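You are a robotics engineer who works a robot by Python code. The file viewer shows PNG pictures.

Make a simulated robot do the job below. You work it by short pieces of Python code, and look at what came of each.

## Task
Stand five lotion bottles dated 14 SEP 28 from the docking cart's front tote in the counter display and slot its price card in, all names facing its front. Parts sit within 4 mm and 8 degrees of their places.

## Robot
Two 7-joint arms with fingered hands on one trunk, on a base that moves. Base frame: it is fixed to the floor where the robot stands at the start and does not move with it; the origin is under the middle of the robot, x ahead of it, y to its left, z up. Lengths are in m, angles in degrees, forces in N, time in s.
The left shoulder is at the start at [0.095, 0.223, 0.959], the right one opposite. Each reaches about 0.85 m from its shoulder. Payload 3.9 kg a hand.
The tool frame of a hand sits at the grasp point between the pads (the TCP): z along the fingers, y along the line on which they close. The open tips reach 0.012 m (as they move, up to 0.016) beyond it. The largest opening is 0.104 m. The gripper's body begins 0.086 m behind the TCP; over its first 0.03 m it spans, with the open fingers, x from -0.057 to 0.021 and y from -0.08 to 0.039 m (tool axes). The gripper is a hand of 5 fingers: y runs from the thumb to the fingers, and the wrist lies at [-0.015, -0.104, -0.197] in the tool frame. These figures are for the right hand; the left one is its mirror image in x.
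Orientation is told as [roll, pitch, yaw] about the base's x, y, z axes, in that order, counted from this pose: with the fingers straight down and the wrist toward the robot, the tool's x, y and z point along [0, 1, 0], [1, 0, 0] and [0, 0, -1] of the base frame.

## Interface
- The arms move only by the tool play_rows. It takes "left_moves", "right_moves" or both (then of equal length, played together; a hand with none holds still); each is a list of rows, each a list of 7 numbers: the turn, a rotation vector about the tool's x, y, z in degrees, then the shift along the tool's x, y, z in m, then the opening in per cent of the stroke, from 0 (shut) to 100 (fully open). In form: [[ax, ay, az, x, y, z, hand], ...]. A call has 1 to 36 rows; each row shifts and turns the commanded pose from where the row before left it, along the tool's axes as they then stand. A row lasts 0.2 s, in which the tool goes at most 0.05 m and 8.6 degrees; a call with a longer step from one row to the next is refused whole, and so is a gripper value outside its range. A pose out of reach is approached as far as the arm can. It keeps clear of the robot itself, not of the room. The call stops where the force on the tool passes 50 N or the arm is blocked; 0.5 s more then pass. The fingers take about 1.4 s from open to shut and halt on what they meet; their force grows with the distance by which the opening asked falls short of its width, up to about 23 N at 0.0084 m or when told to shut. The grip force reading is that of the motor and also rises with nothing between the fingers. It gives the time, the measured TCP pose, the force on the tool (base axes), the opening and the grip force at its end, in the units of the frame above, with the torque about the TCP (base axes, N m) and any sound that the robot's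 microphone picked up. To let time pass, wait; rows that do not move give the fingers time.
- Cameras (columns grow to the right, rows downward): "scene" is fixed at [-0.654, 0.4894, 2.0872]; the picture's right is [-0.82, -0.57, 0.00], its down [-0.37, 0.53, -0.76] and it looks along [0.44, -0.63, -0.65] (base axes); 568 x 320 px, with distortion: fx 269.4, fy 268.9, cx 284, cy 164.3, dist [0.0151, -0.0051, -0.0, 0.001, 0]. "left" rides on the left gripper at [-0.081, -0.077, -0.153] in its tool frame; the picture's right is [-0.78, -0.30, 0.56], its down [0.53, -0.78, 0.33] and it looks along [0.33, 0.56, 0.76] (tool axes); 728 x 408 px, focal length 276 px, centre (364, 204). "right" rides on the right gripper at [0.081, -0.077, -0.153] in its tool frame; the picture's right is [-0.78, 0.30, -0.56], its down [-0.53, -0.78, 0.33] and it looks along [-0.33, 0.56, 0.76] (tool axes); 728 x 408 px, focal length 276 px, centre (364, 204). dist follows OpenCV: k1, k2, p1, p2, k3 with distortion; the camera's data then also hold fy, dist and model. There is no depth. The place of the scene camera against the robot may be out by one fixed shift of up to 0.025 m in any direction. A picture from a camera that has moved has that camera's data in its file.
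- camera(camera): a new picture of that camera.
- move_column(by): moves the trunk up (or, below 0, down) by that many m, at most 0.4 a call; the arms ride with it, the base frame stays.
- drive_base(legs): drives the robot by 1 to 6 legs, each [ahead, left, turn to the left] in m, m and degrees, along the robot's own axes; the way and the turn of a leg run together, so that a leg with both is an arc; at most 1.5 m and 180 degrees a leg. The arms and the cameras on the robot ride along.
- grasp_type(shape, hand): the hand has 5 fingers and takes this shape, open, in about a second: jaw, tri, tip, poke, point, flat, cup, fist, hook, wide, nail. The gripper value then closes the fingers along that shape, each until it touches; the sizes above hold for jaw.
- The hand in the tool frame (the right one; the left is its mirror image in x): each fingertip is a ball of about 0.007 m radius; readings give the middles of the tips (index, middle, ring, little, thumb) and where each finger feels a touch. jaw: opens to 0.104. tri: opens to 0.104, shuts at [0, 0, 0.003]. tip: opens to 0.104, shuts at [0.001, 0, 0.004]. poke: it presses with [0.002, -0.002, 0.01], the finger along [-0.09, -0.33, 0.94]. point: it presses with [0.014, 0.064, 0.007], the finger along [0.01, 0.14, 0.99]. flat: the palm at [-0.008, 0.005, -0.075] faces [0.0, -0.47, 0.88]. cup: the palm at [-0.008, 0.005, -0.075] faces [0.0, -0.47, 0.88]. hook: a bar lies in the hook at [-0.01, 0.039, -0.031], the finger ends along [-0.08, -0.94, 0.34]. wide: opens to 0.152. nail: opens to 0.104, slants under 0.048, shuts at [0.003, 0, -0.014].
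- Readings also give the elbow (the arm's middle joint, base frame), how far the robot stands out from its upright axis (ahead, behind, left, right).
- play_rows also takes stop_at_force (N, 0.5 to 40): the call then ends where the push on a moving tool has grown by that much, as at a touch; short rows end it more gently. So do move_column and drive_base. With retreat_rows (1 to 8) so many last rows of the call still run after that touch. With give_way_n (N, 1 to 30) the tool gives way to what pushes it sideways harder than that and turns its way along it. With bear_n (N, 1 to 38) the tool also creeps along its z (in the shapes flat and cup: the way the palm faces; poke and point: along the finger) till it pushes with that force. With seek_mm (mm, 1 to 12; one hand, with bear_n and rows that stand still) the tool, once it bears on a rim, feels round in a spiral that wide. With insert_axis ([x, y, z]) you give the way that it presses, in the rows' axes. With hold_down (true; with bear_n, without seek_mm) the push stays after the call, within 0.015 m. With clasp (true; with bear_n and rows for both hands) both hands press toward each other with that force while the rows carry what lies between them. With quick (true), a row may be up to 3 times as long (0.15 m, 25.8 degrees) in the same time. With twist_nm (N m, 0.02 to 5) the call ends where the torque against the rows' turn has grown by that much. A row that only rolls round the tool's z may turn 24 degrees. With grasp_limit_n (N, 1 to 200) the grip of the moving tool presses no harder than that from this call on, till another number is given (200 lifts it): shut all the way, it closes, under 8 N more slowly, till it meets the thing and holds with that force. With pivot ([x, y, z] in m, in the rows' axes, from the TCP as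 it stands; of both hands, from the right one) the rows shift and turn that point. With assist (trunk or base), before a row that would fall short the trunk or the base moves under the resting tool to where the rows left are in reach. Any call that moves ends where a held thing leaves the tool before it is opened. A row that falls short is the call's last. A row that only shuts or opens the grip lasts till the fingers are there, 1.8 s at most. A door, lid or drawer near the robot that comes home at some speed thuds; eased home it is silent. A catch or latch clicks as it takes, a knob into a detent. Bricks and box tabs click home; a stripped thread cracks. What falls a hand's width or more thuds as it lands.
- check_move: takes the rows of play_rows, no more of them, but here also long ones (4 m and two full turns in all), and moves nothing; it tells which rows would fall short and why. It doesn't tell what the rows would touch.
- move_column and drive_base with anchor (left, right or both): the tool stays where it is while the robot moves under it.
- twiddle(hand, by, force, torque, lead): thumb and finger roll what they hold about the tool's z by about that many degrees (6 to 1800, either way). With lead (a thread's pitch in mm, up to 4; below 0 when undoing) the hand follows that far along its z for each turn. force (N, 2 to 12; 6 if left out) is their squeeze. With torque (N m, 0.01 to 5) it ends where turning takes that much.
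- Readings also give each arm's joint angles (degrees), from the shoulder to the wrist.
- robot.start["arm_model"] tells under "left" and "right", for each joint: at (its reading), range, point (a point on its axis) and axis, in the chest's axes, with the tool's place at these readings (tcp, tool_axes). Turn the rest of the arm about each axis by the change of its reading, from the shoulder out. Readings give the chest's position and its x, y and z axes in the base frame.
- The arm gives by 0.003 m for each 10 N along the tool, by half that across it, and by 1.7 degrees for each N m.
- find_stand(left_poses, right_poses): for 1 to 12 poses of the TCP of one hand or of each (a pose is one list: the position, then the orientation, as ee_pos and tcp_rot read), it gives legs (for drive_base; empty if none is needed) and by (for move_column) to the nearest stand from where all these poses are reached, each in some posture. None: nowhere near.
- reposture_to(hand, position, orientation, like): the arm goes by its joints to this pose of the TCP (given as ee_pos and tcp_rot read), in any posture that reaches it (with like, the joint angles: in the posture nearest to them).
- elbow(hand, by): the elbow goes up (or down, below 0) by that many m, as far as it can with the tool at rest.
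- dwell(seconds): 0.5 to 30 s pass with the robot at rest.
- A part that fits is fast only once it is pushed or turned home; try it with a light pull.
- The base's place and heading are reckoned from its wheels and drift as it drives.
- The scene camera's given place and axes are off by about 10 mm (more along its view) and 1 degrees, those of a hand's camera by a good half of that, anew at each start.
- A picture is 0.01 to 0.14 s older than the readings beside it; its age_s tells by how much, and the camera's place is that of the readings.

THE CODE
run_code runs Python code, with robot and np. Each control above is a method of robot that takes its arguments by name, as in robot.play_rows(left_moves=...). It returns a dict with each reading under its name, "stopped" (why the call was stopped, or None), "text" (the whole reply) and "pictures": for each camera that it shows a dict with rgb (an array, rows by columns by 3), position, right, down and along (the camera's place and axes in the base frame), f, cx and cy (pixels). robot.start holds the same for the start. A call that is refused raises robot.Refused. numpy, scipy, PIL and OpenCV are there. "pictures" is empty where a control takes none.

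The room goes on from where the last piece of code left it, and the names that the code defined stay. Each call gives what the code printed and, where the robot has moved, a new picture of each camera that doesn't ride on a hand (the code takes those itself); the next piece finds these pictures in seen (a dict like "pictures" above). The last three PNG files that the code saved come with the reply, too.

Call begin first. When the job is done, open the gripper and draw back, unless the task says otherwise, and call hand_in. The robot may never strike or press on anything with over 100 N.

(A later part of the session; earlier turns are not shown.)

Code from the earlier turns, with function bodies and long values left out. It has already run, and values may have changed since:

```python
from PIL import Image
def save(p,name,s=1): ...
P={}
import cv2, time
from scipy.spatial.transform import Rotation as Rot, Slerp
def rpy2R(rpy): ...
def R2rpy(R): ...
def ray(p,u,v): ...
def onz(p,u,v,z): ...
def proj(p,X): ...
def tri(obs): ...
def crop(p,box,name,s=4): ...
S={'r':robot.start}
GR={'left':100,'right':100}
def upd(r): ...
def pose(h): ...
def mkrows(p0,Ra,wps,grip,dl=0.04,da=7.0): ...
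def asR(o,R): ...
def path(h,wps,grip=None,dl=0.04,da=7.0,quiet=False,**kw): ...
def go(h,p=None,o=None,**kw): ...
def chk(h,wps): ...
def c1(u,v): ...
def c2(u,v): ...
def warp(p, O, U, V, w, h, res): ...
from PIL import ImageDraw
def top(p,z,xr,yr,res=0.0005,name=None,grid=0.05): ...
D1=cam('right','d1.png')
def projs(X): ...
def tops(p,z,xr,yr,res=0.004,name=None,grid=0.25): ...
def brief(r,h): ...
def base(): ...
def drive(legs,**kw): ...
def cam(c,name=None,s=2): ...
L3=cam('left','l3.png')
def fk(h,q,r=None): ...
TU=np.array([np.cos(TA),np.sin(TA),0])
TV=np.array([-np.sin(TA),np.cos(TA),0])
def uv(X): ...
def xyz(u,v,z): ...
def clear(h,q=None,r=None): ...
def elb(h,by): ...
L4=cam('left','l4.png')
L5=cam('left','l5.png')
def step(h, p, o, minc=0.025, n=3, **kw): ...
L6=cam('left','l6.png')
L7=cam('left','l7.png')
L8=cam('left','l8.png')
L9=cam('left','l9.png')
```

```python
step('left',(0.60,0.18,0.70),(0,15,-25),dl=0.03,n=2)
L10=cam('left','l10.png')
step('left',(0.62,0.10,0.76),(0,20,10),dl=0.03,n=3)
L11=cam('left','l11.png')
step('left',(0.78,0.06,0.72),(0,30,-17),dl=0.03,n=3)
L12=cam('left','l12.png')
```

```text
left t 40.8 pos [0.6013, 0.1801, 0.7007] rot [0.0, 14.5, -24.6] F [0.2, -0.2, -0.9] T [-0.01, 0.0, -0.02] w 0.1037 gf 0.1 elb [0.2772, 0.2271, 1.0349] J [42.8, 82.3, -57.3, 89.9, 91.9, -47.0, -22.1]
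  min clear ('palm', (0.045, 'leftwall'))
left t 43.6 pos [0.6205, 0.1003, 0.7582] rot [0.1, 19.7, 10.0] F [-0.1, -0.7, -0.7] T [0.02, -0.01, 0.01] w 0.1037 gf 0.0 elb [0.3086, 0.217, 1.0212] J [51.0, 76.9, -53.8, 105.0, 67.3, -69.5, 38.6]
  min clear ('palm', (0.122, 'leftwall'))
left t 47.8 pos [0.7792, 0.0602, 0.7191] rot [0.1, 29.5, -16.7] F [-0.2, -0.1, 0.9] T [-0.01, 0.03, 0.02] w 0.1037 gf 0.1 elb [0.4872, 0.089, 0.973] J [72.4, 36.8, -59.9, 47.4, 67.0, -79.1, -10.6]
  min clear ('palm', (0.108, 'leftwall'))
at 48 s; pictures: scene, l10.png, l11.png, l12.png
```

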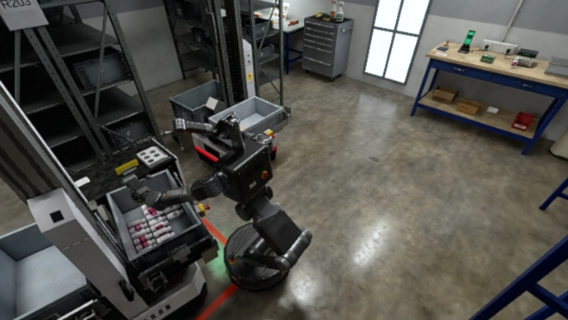

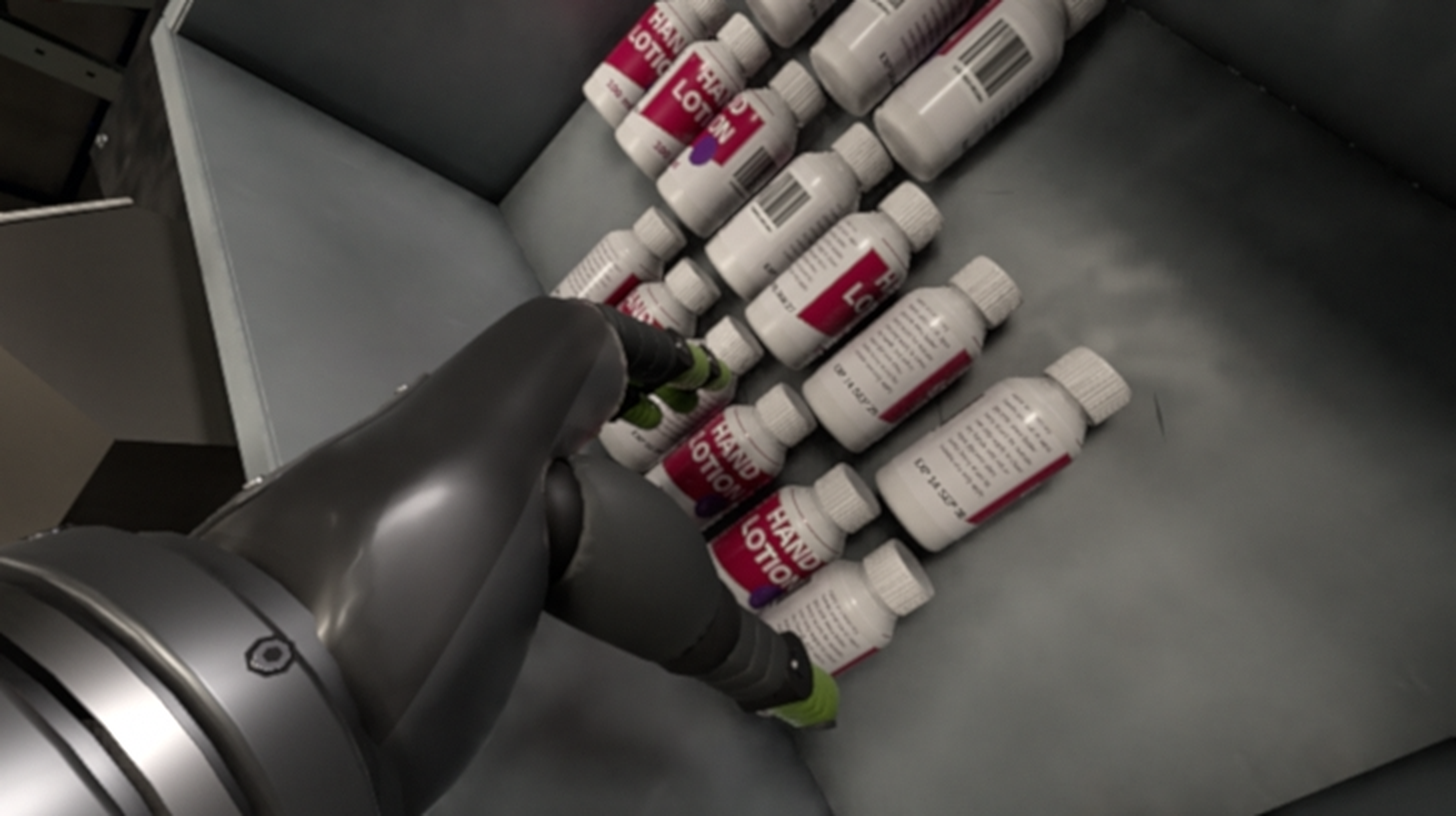

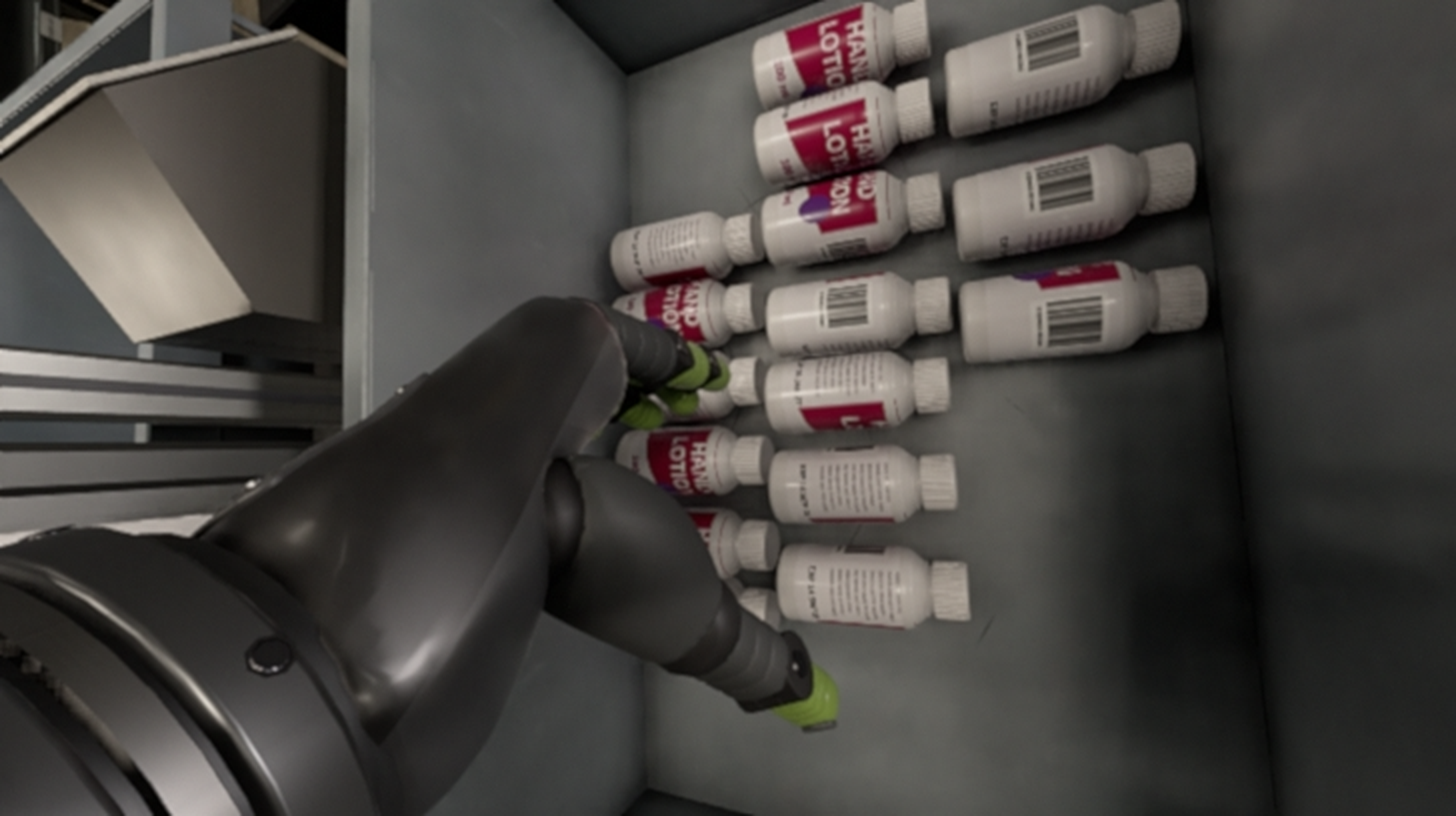

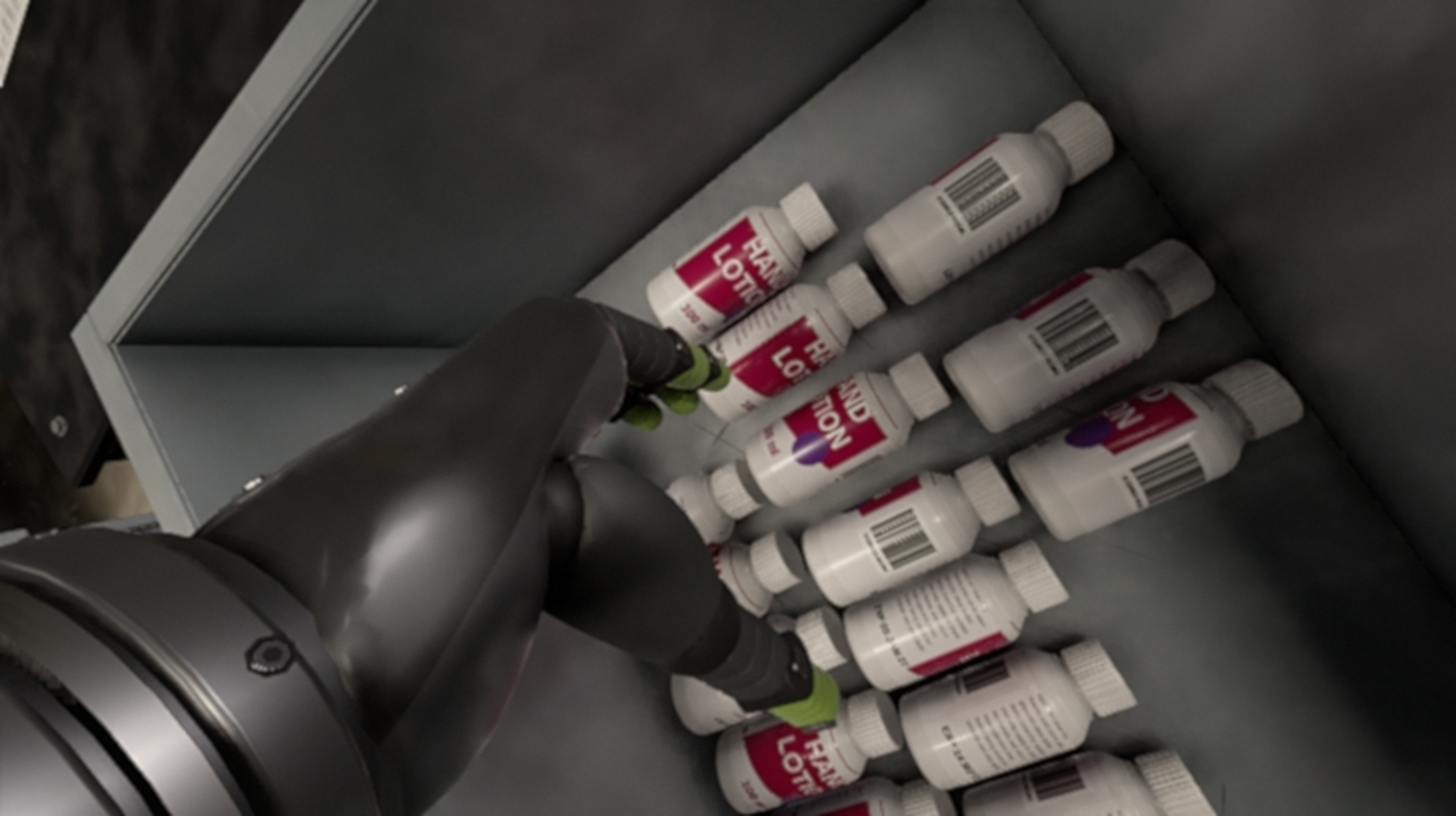

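```python
step('left',(0.835,0.115,0.68),(0,30,-30),dl=0.03,n=3)
L13=cam('left','l13.png')
step('left',(0.70,0.10,0.74),(0,10,-20),dl=0.03,n=2)
L14=cam('left')
step('left',(0.545,0.20,0.70),(0,15,-25),dl=0.03,n=3)
L15=cam('left','l15.png')
```

```text
left t 49.8 pos [0.8057, 0.0873, 0.7006] rot [0.1, 30.2, -22.8] F [-0.7, -0.5, 0.6] T [0.01, 0.04, -0.01] w 0.1037 gf 0.2 elb [0.5385, -0.0002, 1.0002] J [81.7, 20.4, -61.5, 5.6, 70.3, -71.6, -39.3]
   >> left hand out of reach, approached as far as the arm can: row 1 (row 1: the arm is stretched; short by 0.023 m and 4.0 degrees)
  min clear ('palm', (0.075, 'leftwall'))
left t 52.8 pos [0.6982, 0.0989, 0.7418] rot [-0.3, 10.0, -19.8] F [0.1, 0.2, -0.1] T [0.0, 0.03, 0.0] w 0.1037 gf 0.1 elb [0.3421, 0.2013, 0.9899] J [52.7, 67.6, -52.1, 88.4, 76.3, -57.9, -3.8]
  min clear ('palm', (0.098, 'leftwall'))
left t 56.6 pos [0.5433, 0.198, 0.7035] rot [-0.1, 15.1, -25.0] F [0.1, -0.5, -0.7] T [-0.01, 0.01, -0.01] w 0.1037 gf 0.0 elb [0.2435, 0.234, 1.081] J [33.3, 93.1, -57.2, 96.6, 100.9, -38.2, -27.8]
  min clear ('palm', (0.045, 'leftwall'))
at 57 s; pictures: scene, l13.png, l15.png
```

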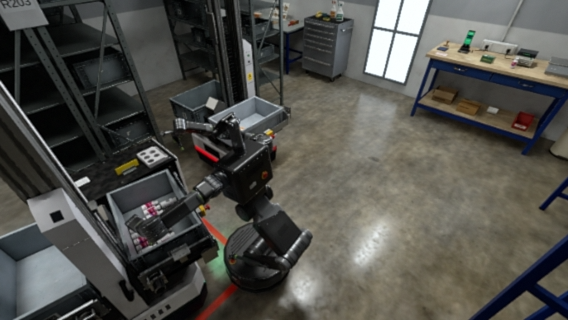

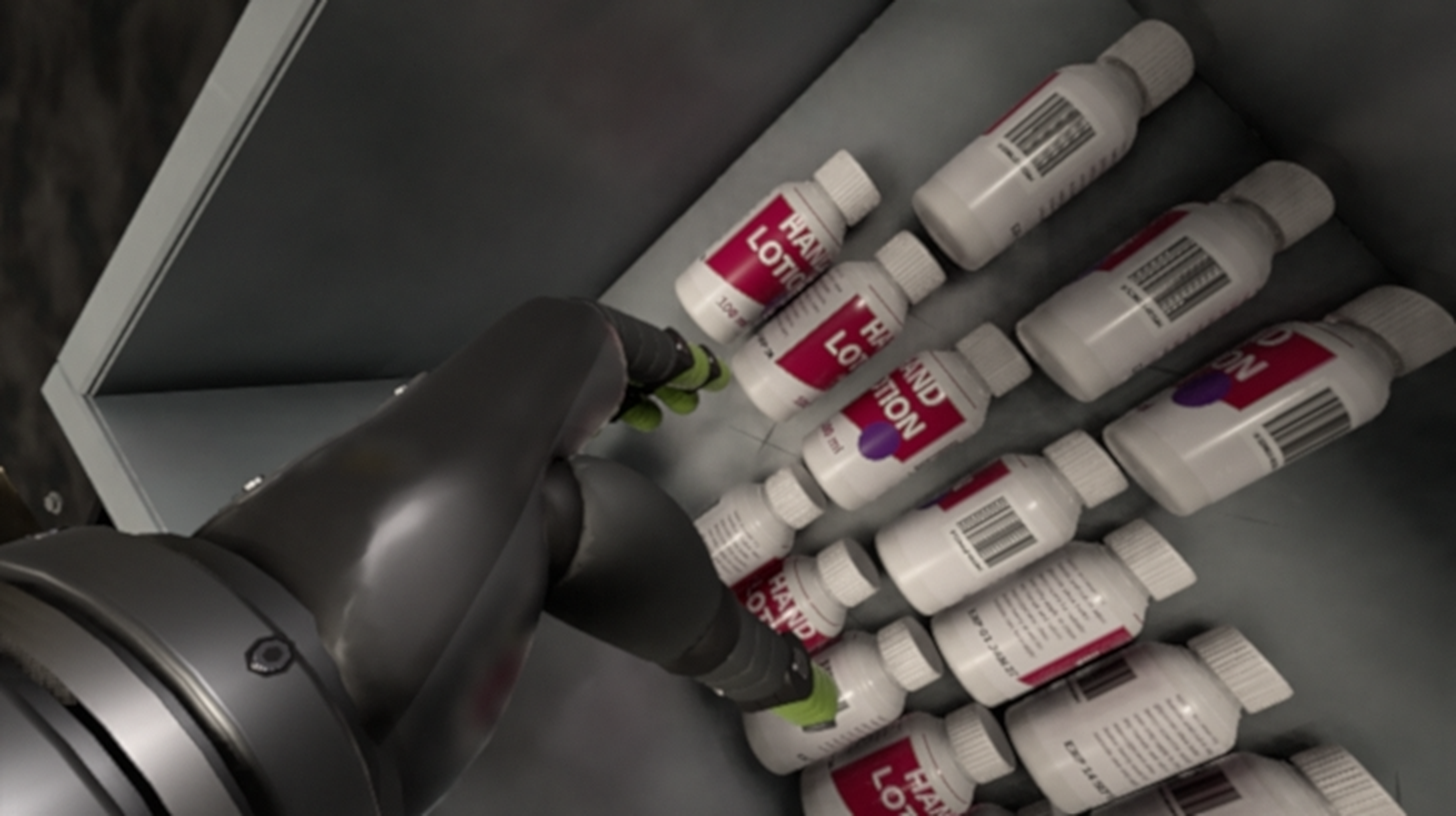

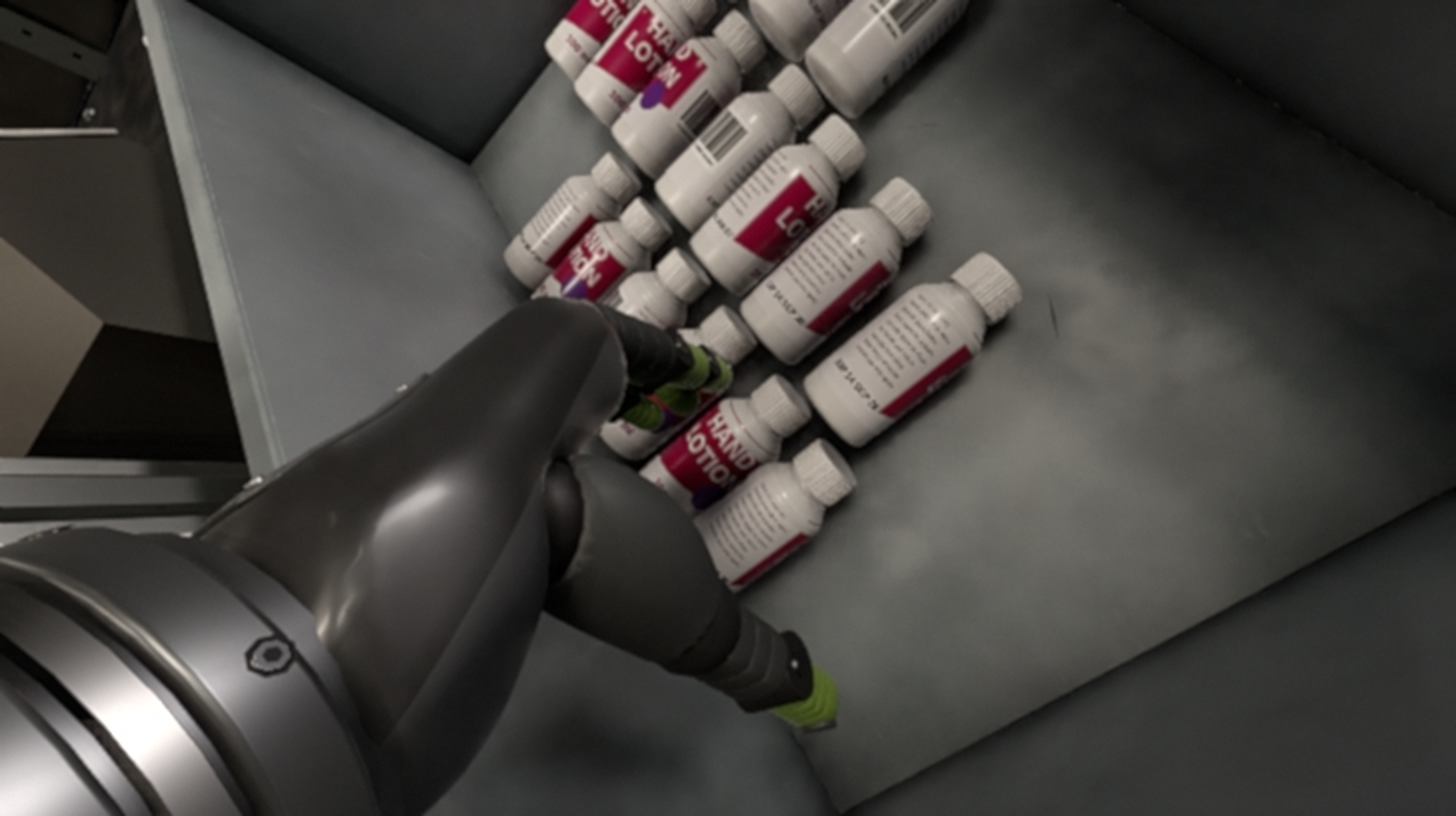

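```python
from scipy.optimize import least_squares
from scipy.sparse import lil_matrix
def CR(p): return np.array([p['right'],p['down'],p['along']]).T
def handmask(h):
    m=np.full((408,728),255,np.uint8)
    if h=='left': poly=[(0,255),(90,255),(200,180),(265,140),(310,140),(372,175),(370,205),(325,222),(345,245),(375,290),(410,315),(425,345),(420,370),(375,365),(275,315),(215,408),(0,408)]
    else: poly=[(728,240),(660,240),(480,130),(430,135),(365,170),(375,205),(420,220),(385,250),(370,290),(315,330),(315,365),(380,355),(480,305),(565,408),(728,408)]
    cv2.fillPoly(m,[np.array(poly)],0);return m
def feats(p,h):
    g=cv2.cvtColor(p['rgb'],cv2.COLOR_RGB2GRAY);g=cv2.resize(g,None,fx=2,fy=2,interpolation=cv2.INTER_CUBIC)
    m=cv2.resize(handmask(h),None,fx=2,fy=2,interpolation=cv2.INTER_NEAREST)
    k,d=cv2.SIFT_create(4000,contrastThreshold=0.015).detectAndCompute(g,m)
    return (np.array([x.pt for x in k])+0.5-0.25)/2,np.sqrt(d/d.sum(1,keepdims=True))
def rays(p,uv):
    d=np.c_[(uv[:,0]-p['cx'])/p['f'],(uv[:,1]-p['cy'])/p['f'],np.ones(len(uv))]@CR(p).T
    return d/np.linalg.norm(d,axis=1,keepdims=True)
def matchall(ims,h,tol=0.02):
    F=[feats(p,h) for p in ims];M=[]
    for i in range(len(ims)):
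        for j in range(i+1,len(ims)):
            a,b=rays(ims[i],F[i][0]),rays(ims[j],F[j][0]);t=ims[j]['position']-ims[i]['position']
            if np.linalg.norm(t)<0.03: continue
            n=np.cross(a,t);n/=np.linalg.norm(n,axis=1,keepdims=True)
            E=np.abs(n@b.T)<tol
            D=np.sqrt(np.maximum(0,2-2*F[i][1]@F[j][1].T));D[~E]=9
            o=np.argsort(D,1)[:,:2];k=np.arange(len(a));d1=D[k,o[:,0]];d2=D[k,o[:,1]]
            ok=(d1<0.4)&(d1<0.75*d2)&(np.argmin(D,0)[o[:,0]]==k)
            for q in k[ok]:
                X,res=tri([(ims[i],*F[i][0][q]),(ims[j],*F[j][0][o[q,0]])])
                if (X-ims[i]['position'])@a[q]>0.08 and (X-ims[j]['position'])@b[o[q,0]]>0.08: M.append((i,j,*F[i][0][q],*F[j][0][o[q,0]],*X))
    return np.array(M)
def corr(p,dx,e=None):
    R=CR(p);pos=p['position']+R@dx[:3];R=R@Rot.from_rotvec(dx[3:6]).as_matrix()
    if e is not None: pos=pos+e[:3];R=Rot.from_rotvec(e[3:]).as_matrix()@R
    q=dict(p);q.update(position=pos,right=R[:,0],down=R[:,1],along=R[:,2]);return q
def epi(ims,M):
    I=M[:,0].astype(int);J=M[:,1].astype(int)
    Rs=np.array([CR(p) for p in ims]);Ps=np.array([p['position'] for p in ims]);f=ims[0]['f']
    a=np.einsum('nij,nj->ni',Rs[I],np.c_[(M[:,2]-364)/f,(M[:,3]-204)/f,np.ones(len(M))])
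    b=np.einsum('nij,nj->ni',Rs[J],np.c_[(M[:,4]-364)/f,(M[:,5]-204)/f,np.ones(len(M))])
    t=Ps[J]-Ps[I];la=np.cross(t,a);lb=np.cross(b,t);e=(la*b).sum(1)
    la=np.einsum('nji,nj->ni',Rs[J],la);lb=np.einsum('nji,nj->ni',Rs[I],lb)
    return f*e/np.sqrt(la[:,0]**2+la[:,1]**2+lb[:,0]**2+lb[:,1]**2)
LS=[L3,L4,L5,L6,L7,L8,L9,L10,L11,L12,L13,L14,L15]
M=matchall(LS,'left');print(len(M),np.median(np.abs(epi(LS,M))))
def calib(ims,M,x0=None):
    n=len(ims)
    def f(x):
        q=[corr(p,x[:6],x[6+6*i:12+6*i]) for i,p in enumerate(ims)]
        e=epi(q,M)/0.4;e=np.sign(e)*np.sqrt(2*np.log1p(e*e/2))*0.6
        return np.r_[e,x[:3]/0.005,x[3:6]/0.01,(x[6:].reshape(-1,6)/[0.0008,0.0008,0.0008,0.003,0.003,0.003]).ravel()]
    s=least_squares(f,np.zeros(6+6*n) if x0 is None else x0,x_scale=0.001,max_nfev=60)
    cov=np.linalg.inv(s.jac.T@s.jac);q=[corr(p,s.x[:6],s.x[6+6*i:12+6*i]) for i,p in enumerate(ims)]
    print('dx mm',s.x[:3]*1e3,'deg',np.degrees(s.x[3:6]),'sd',np.sqrt(np.diag(cov))[:6]*[1e3,1e3,1e3,57,57,57],'med',np.median(np.abs(epi(q,M))))
    return s.x,q
xL,LSq=calib(LS,M)
print(np.round(xL[6:].reshape(-1,6)*[1e3,1e3,1e3,57,57,57],2))
```

```text
8533 0.868892891251795
dx mm [-5.591   0.2261 -0.8958] deg [-0.04    0.1444 -0.455 ] sd [1.3277 0.8133 1.2757 0.1213 0.1204 0.1187] med 0.27016116317575706
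[[-0.82  0.38  0.48 -0.04  0.01 -0.  ]
 [ 0.19 -0.32 -0.98 -0.04  0.02 -0.02]
 [ 0.07 -0.36 -0.49 -0.01 -0.02  0.01]
 [-0.11  0.23 -0.81  0.01  0.05 -0.01]
 [ 0.23  0.05 -0.28 -0.02 -0.06  0.05]
 [ 0.05 -0.42  1.36  0.05  0.03  0.03]
 [-0.34  0.2   0.61  0.05 -0.06 -0.  ]
 [ 0.58  0.55 -0.35 -0.14 -0.02 -0.1 ]
 [-0.12  0.    0.13  0.03 -0.01  0.06]
 [ 0.16  0.51 -0.5  -0.05  0.09  0.11]
 [-0.49 -0.5   0.37  0.06  0.01 -0.06]
 [ 0.24  0.34  0.08 -0.04  0.04  0.04]
 [ 0.36 -0.65  0.39  0.1  -0.11 -0.06]]
at 57 s; pictures: none, as the robot has not moved
```

```python
DX={'left':xL[:6].copy(),'right':np.zeros(6)}
p,R=pose('left');tips=np.array(S['r']['left_fingertips'])@R.T+p
im=Image.fromarray(L15['rgb']).resize((728*6,408*6),Image.BICUBIC);d=ImageDraw.Draw(im)
for q,col in ((L15,'red'),(corr(L15,DX['left']),'cyan')):
    for t in tips:
        u,v=proj(q,t)[0]*6;rr=0.007*276/((t-q['position'])@q['along'])*6;d.ellipse([u-rr,v-rr,u+rr,v+rr],outline=col,width=2)
im.crop((280*6,150*6,450*6,390*6)).save('c.png')
e=np.abs(epi(LSq,M));X=[]
for m in M[e<0.4]:
    a,b=LSq[int(m[0])],LSq[int(m[1])]
    if ray(a,m[2],m[3])@ray(b,m[4],m[5])<np.cos(np.radians(14)):
        X.append(tri([(a,m[2],m[3]),(b,m[4],m[5])])[0])
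X=np.array(X);U=uv(X);U=U[(U[:,2]>0.55)&(U[:,2]<0.63)]
import matplotlib;matplotlib.use('Agg');import matplotlib.pyplot as plt
fig,ax=plt.subplots(3,1,figsize=(16,9))
for a,(lo,hi) in zip(ax,((-0.09,-0.02),(-0.21,-0.14),(-0.33,-0.26))):
    k=(U[:,1]>lo)&(U[:,1]<hi);a.plot(U[k,0],U[k,2],'.',ms=2);a.set_aspect('equal');a.set_xlim(-0.47,-0.03);a.grid()
plt.tight_layout();plt.savefig('p.png');plt.close()
def toptote(p,z,name,ur=(-0.5,-0.02),vr=(-0.38,0.02),res=0.0004):
    w=int((vr[1]-vr[0])/res);h=int((ur[1]-ur[0])/res)
    im=Image.fromarray(warp(p,xyz(ur[1],vr[1],z),-TV,-TU,w,h,res));d=ImageDraw.Draw(im)
    for x in np.arange(np.ceil(ur[0]/0.05)*0.05,ur[1],0.05):
        i=(ur[1]-x)/res;d.line([(0,i),(w,i)],fill=(0,255,255));d.text((2,i),'%.2f'%x,fill=(255,255,0))
    for y in np.arange(np.ceil(vr[0]/0.05)*0.05,vr[1],0.05):
        j=(vr[1]-y)/res;d.line([(j,0),(j,h)],fill=(0,255,255));d.text((j+2,2),'%.2f'%y,fill=(255,255,0))
    im.save(name)
toptote(LSq[8],0.592,'t1.png')
```

```text
Traceback (most recent call last):
  File "code25", line 15, in <module>
    import matplotlib;matplotlib.use('Agg');import matplotlib.pyplot as plt
    ^^^^^^^^^^^^^^^^^
ModuleNotFoundError: No module named 'matplotlib'
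at 57 s; pictures: c.png
```

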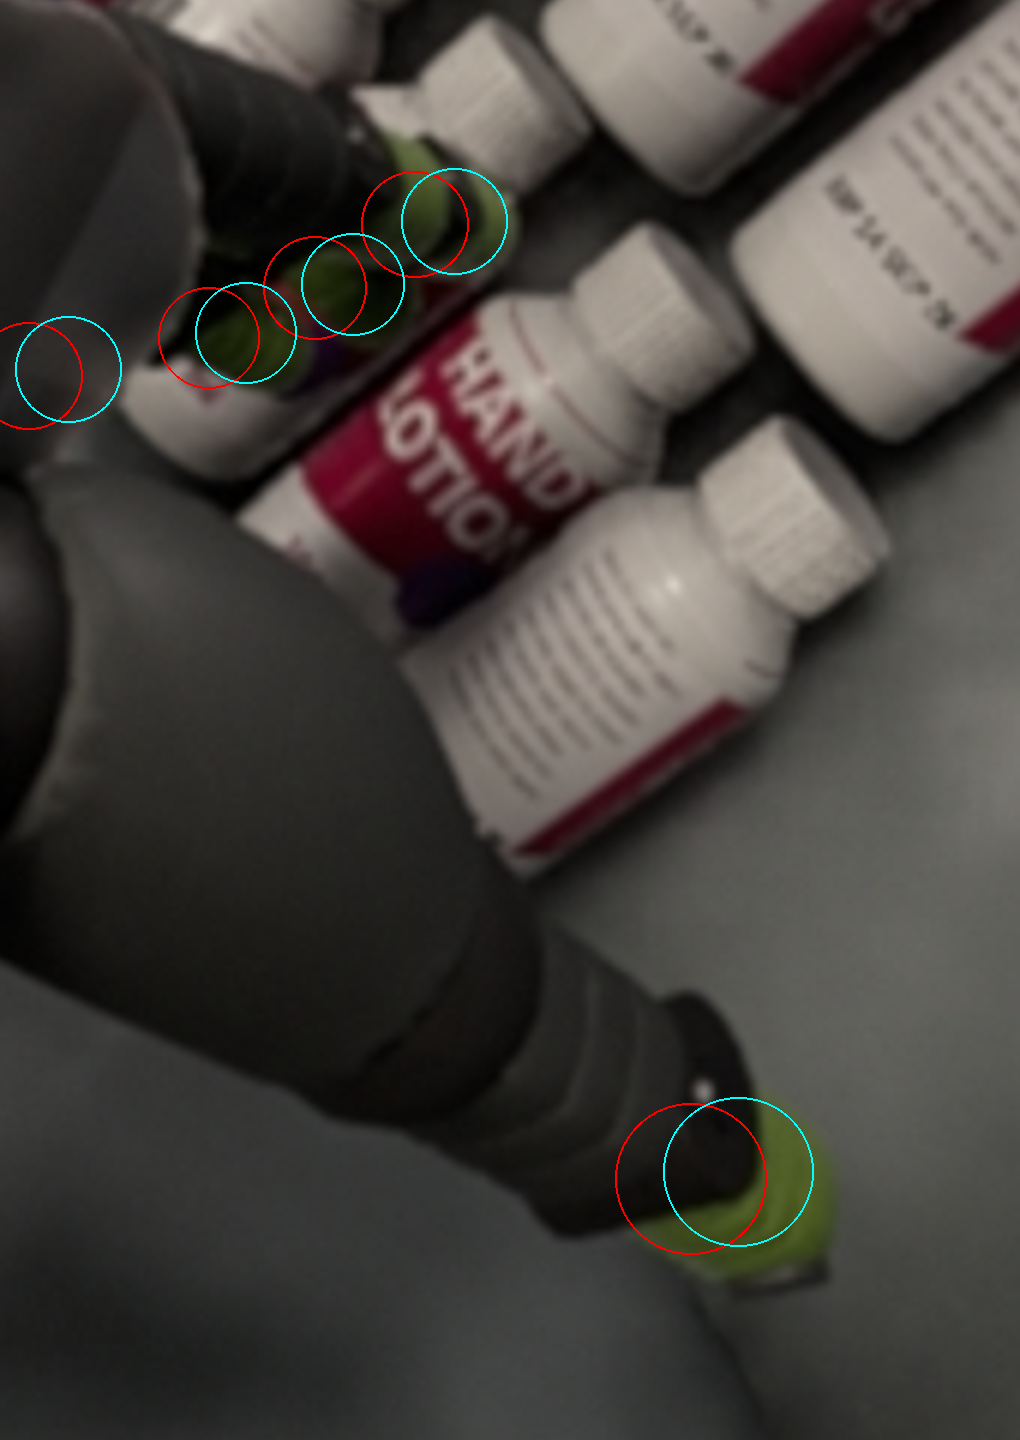

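```python
im=Image.new('RGB',(1500,750),'white');d=ImageDraw.Draw(im);sc_=3300
for n,(lo,hi) in enumerate(((-0.09,-0.02),(-0.21,-0.14),(-0.33,-0.26))):
    k=(U[:,1]>lo)&(U[:,1]<hi)
    for z in (0.57,0.59,0.61): d.line([(0,n*250+(0.63-z)*sc_),(1500,n*250+(0.63-z)*sc_)],fill='cyan');d.text((0,n*250+(0.63-z)*sc_),str(z),fill='black')
    for u in np.arange(-0.45,0,0.05): d.line([((u+0.48)*sc_,0),((u+0.48)*sc_,750)],fill='cyan');d.text(((u+0.48)*sc_,0),'%.2f'%u,fill='black')
    for a in U[k]:
        x,y=(a[0]+0.48)*sc_,n*250+(0.63-a[2])*sc_;d.ellipse([x-1,y-1,x+1,y+1],fill='black')
im.save('p.png')
def toptote(p,z,name,ur=(-0.5,-0.02),vr=(-0.38,0.02),res=0.0004):
    w=int((vr[1]-vr[0])/res);h=int((ur[1]-ur[0])/res)
    im=Image.fromarray(warp(p,xyz(ur[1],vr[1],z),-TV,-TU,w,h,res));d=ImageDraw.Draw(im)
    for x in np.arange(np.ceil(ur[0]/0.05)*0.05,ur[1],0.05):
        i=(ur[1]-x)/res;d.line([(0,i),(w,i)],fill=(0,255,255));d.text((2,i),'%.2f'%x,fill=(255,255,0))
    for y in np.arange(np.ceil(vr[0]/0.05)*0.05,vr[1],0.05):
        j=(vr[1]-y)/res;d.line([(j,0),(j,h)],fill=(0,255,255));d.text((j+2,2),'%.2f'%y,fill=(255,255,0))
    im.save(name)
toptote(LSq[8],0.592,'t1.png')
print(uv(tri([(LSq[8],627/2,73/2),(LSq[7],500/2,206/2),(LSq[12],471/2,163/2),(LSq[0],689/2,473/2)])[0]))
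print(uv(tri([(LSq[8],646/2,790/2),(LSq[12],838/2,812/2)])[0]))
print(uv(tri([(LSq[1],932/2,100/2),(LSq[2],895/2,39/2),(LSq[3],748/2,105/2),(LSq[4],838/2,93/2),(LSq[0],997/2,285/2)])[0]))
```

```text
[ 0.0068 -0.0032  0.5626]
[-0.5602 -0.      0.5704]
[-0.0012 -0.368   0.5653]
at 57 s; pictures: p.png, t1.png
```

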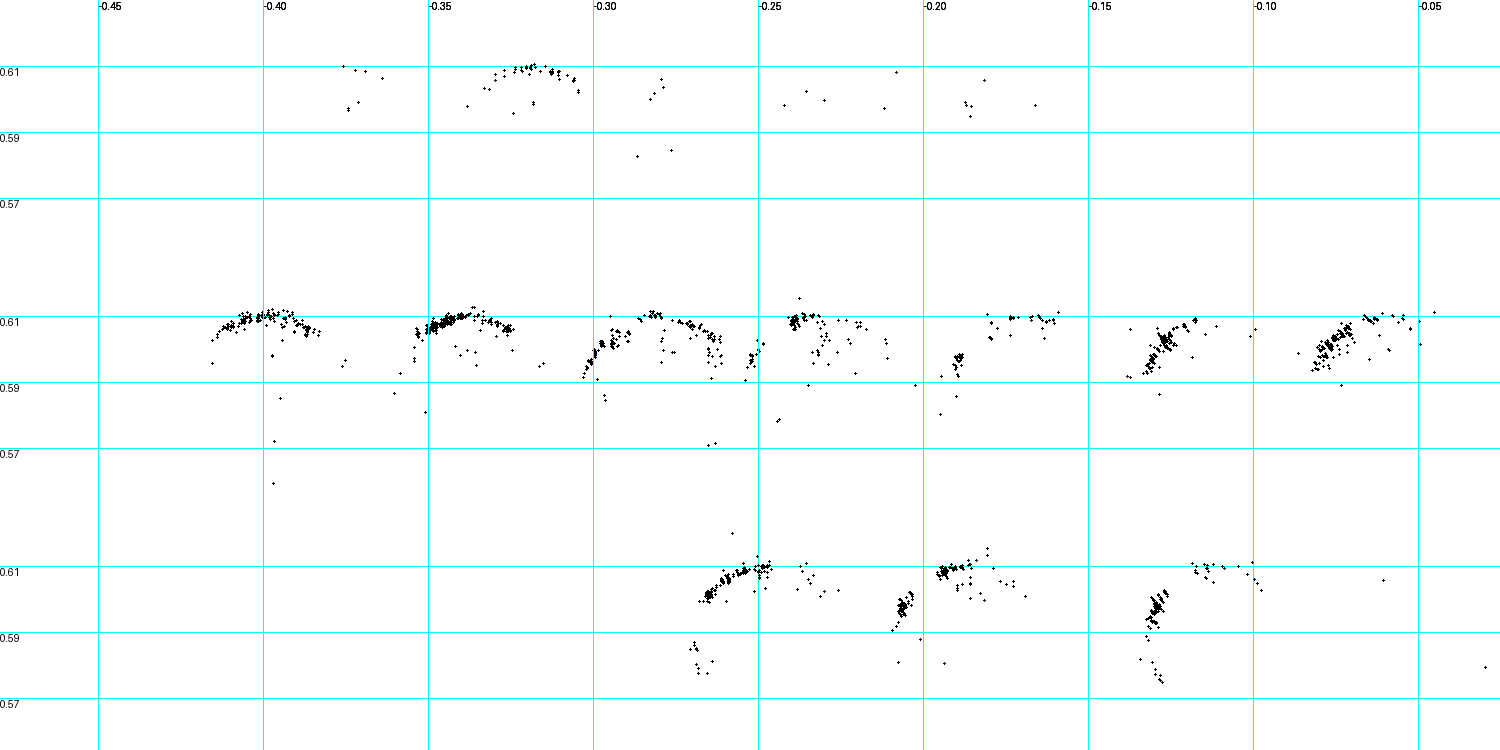

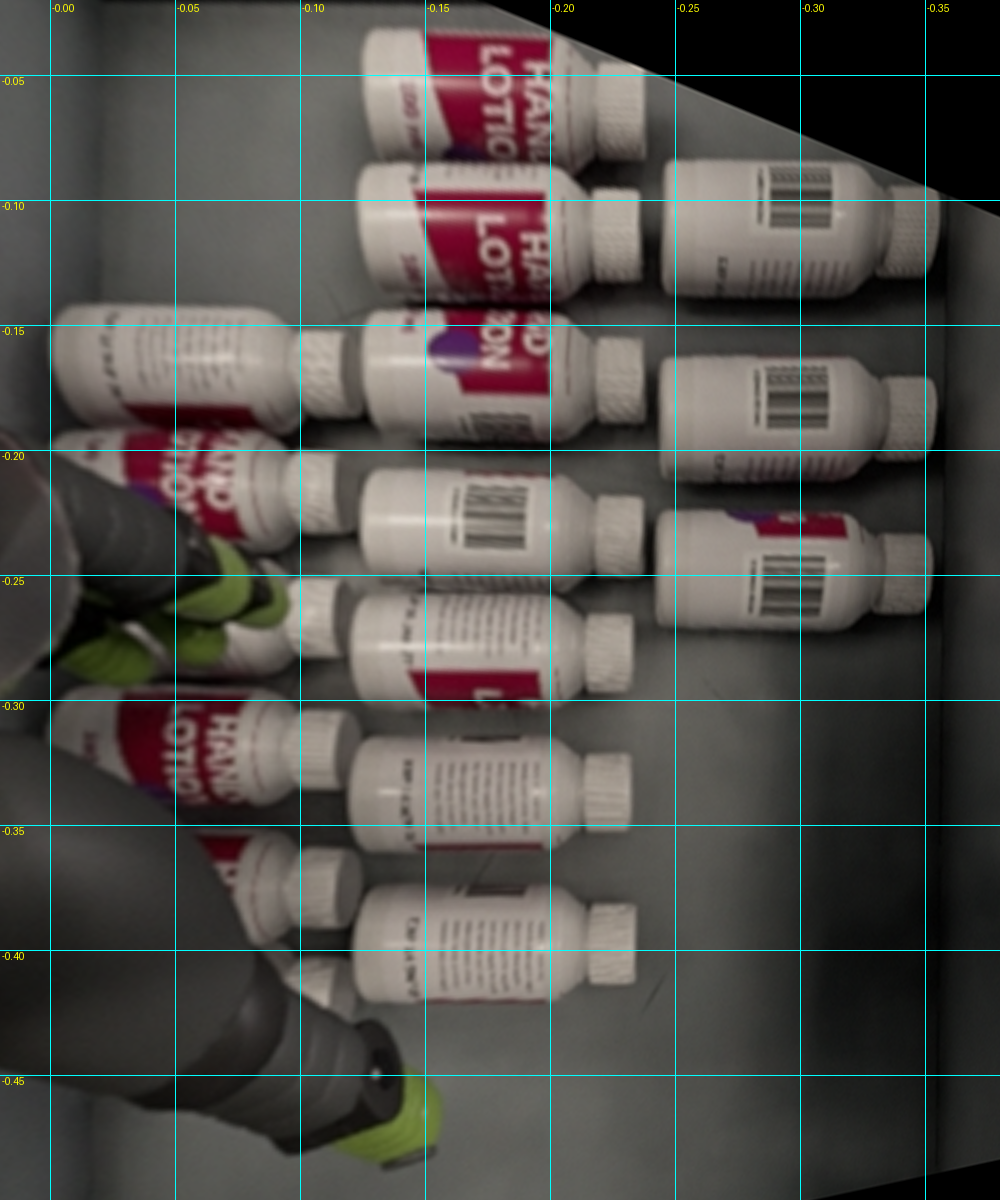

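```python
RB=0.0225;ZA=0.5875
BT={'B1':(-0.398,-0.122),'B2':(-0.338,-0.121),'B3':(-0.281,-0.121),'B4':(-0.231,-0.125),'B5':(-0.170,-0.126),'B6':(-0.111,-0.124),'B7':(-0.060,-0.126),
'A1':(-0.420,-0.005),'A2':(-0.372,-0.005),'A3':(-0.319,-0.005),'A4':(-0.267,-0.004),'A5':(-0.217,-0.004),'A6':(-0.170,-0.006),'C1':(-0.247,-0.242),'C2':(-0.187,-0.243),'C3':(-0.110,-0.244)}
def unwrap(p,O,ax,e1,ar=(-130,130),hr=(0.012,0.032),res=0.00012,rad=RB):
    # angle 0 along e1, grows to the reader's right with the cap up
    e2=np.cross(ax,e1);a=np.arange(np.radians(ar[0]),np.radians(ar[1]),res/rad);hh=np.arange(hr[1],hr[0],-res)
    N=np.cos(a)[:,None]*e1+np.sin(a)[:,None]*e2
    X=O+hh[:,None,None]*ax+rad*N[None]
    q=proj(p,X.reshape(-1,3)).reshape(len(hh),len(a),2).astype(np.float32)-0.5
    im=cv2.remap(p['rgb'],q[...,0],q[...,1],cv2.INTER_CUBIC)
    vis=((p['position']-X)*N[None]).sum(-1)>0
    im[~vis]=0;return im
def strips(lst,name):
    out=[]
    for b,p in lst:
        u,v=BT[b];im=unwrap(p,xyz(u,v,ZA),-TV,np.array([0,0,1.]))
        g=im.astype(float);g=np.clip(g*230/max(1,np.percentile(g,97)),0,255).astype(np.uint8)
        g=Image.fromarray(g);ImageDraw.Draw(g).text((2,2),b,fill='yellow');out.append(np.array(g))
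    Image.fromarray(np.vstack(out)).save(name)
strips([('B6',LSq[10]),('B6',LSq[9]),('B6',LSq[4]),('B3',LSq[10]),('B2',LSq[3]),('A6',LSq[4]),('A1',corr(P['left'],DX['left']))],'s1.png')
strips([('C3',LSq[1]),('C3',LSq[2]),('C2',LSq[1]),('C2',LSq[2]),('B4',LSq[2]),('B4',LSq[4]),('A4',D1)],'s2.png')
```

```text
at 57 s; pictures: s1.png, s2.png
```

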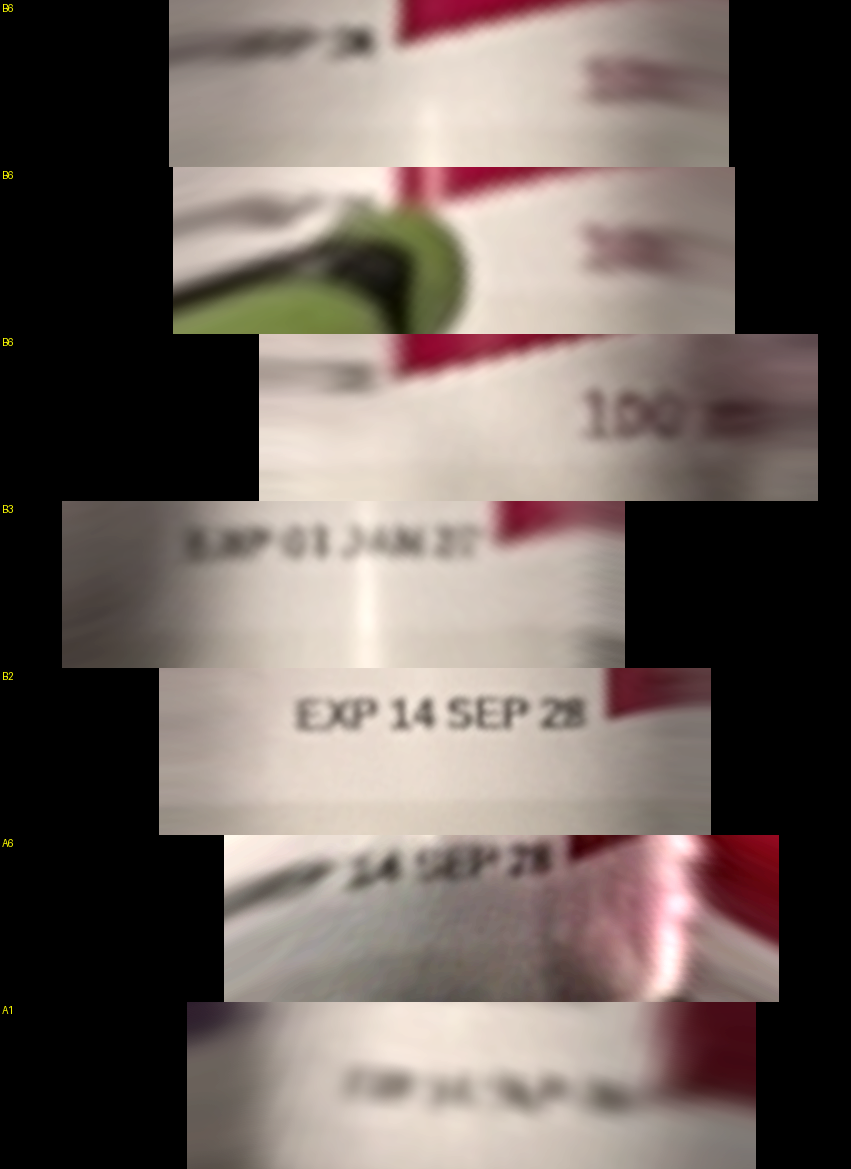

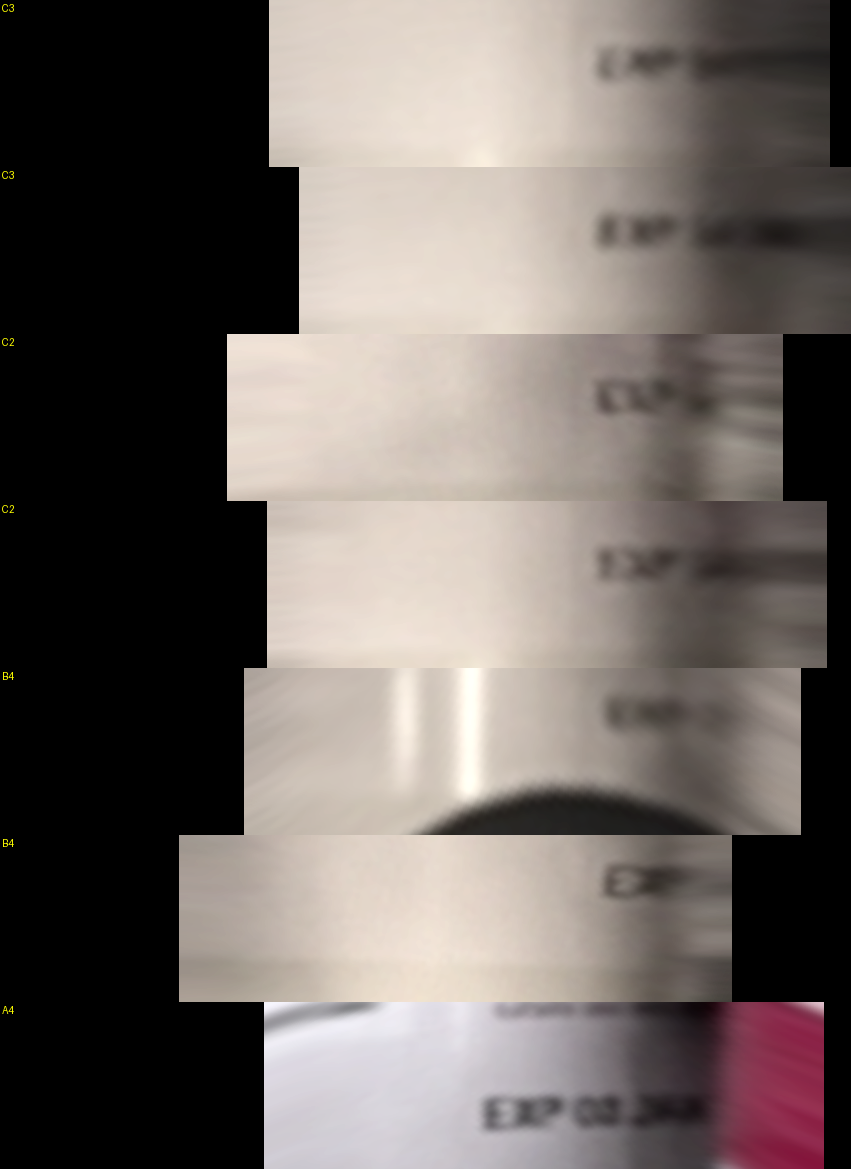

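```python
def grip(h,g,n=1,**kw):
    GR[h]=g;r=upd(robot.play_rows(**{h+'_moves':[[0,0,0,0,0,0,float(g)]]*n},**kw));return r
def shape(h,s):
    GR[h]=100;return upd(robot.grasp_type(shape=s,hand=h))
out=[]
for s in ('tri','tip','jaw'):
    r=shape('right',s);print(s,r['right_fingertips'])
    for g in (60,43,30):
        r=grip('right',g);print(' ',g,r['right_grip_width'],r['right_fingertips'])
    out.append(robot.camera(camera='right')['pictures']['right']['rgb'][100:408,280:600])
Image.fromarray(np.hstack(out)).resize((1440,462)).save('c.png')
```

```text
tri [[0.0081, 0.058, 0.0035], [-0.0089, 0.0591, 0.0046], [-0.0257, -0.0064, -0.0528], [-0.0379, -0.0086, -0.0573], [-0.0008, -0.0583, 0.0024]]
  60 0.0605 [[0.0088, 0.0371, 0.0044], [-0.0086, 0.0378, 0.0038], [-0.0254, -0.0065, -0.0553], [-0.0366, -0.0073, -0.0624], [-0.0001, -0.0383, 0.0028]]
  43 0.0433 [[0.0093, 0.0284, 0.0041], [-0.0081, 0.0287, 0.0041], [-0.0254, -0.0065, -0.0553], [-0.0362, -0.0084, -0.0617], [0.0004, -0.0306, 0.0023]]
  30 0.0276 [[0.0092, 0.0212, 0.0045], [-0.0082, 0.021, 0.0043], [-0.0246, -0.0075, -0.0555], [-0.0354, -0.0076, -0.0617], [-0.0002, -0.0211, 0.0029]]
tip [[-0.0008, 0.0577, 0.002], [-0.0084, -0.004, -0.0432], [-0.0249, -0.0073, -0.0555], [-0.0354, -0.0076, -0.0617], [-0.0002, -0.059, 0.0009]]
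  60 0.0635 [[0.0008, 0.0381, 0.0041], [-0.009, -0.004, -0.0468], [-0.0249, -0.0073, -0.0555], [-0.0362, -0.0088, -0.061], [0.0, -0.0393, 0.003]]
  43 0.0445 [[0.0, 0.0291, 0.0042], [-0.009, -0.004, -0.0468], [-0.0249, -0.0073, -0.0555], [-0.0366, -0.0074, -0.0618], [0.0008, -0.0306, 0.0039]]
  30 0.0294 [[0.0005, 0.0198, 0.0038], [-0.0094, -0.0039, -0.0473], [-0.0243, -0.0073, -0.0557], [-0.036, -0.008, -0.0621], [0.0, -0.0213, 0.0026]]
jaw [[0.0058, 0.0568, 0.003], [-0.0112, 0.0522, 0.0031], [-0.0284, 0.0538, 0.0011], [-0.0444, 0.0468, -0.0133], [0.0001, -0.058, 0.0015]]
  60 0.061 [[0.006, 0.0381, 0.0043], [-0.0111, 0.0376, 0.0033], [-0.0271, 0.0386, 0.0003], [-0.0421, 0.0413, -0.0117], [-0.0004, -0.039, 0.0028]]
  43 0.0419 [[0.0052, 0.0261, 0.0033], [-0.0109, 0.0281, 0.0045], [-0.0272, 0.0301, -0.0002], [-0.0417, 0.0321, -0.0123], [0.0002, -0.0262, 0.0019]]
  30 0.0283 [[0.0063, 0.0219, 0.0042], [-0.0114, 0.022, 0.0042], [-0.0276, 0.0245, 0.0003], [-0.0433, 0.0246, -0.0117], [-0.0006, -0.0203, 0.0028]]
at 71 s; pictures: scene, c.png
```

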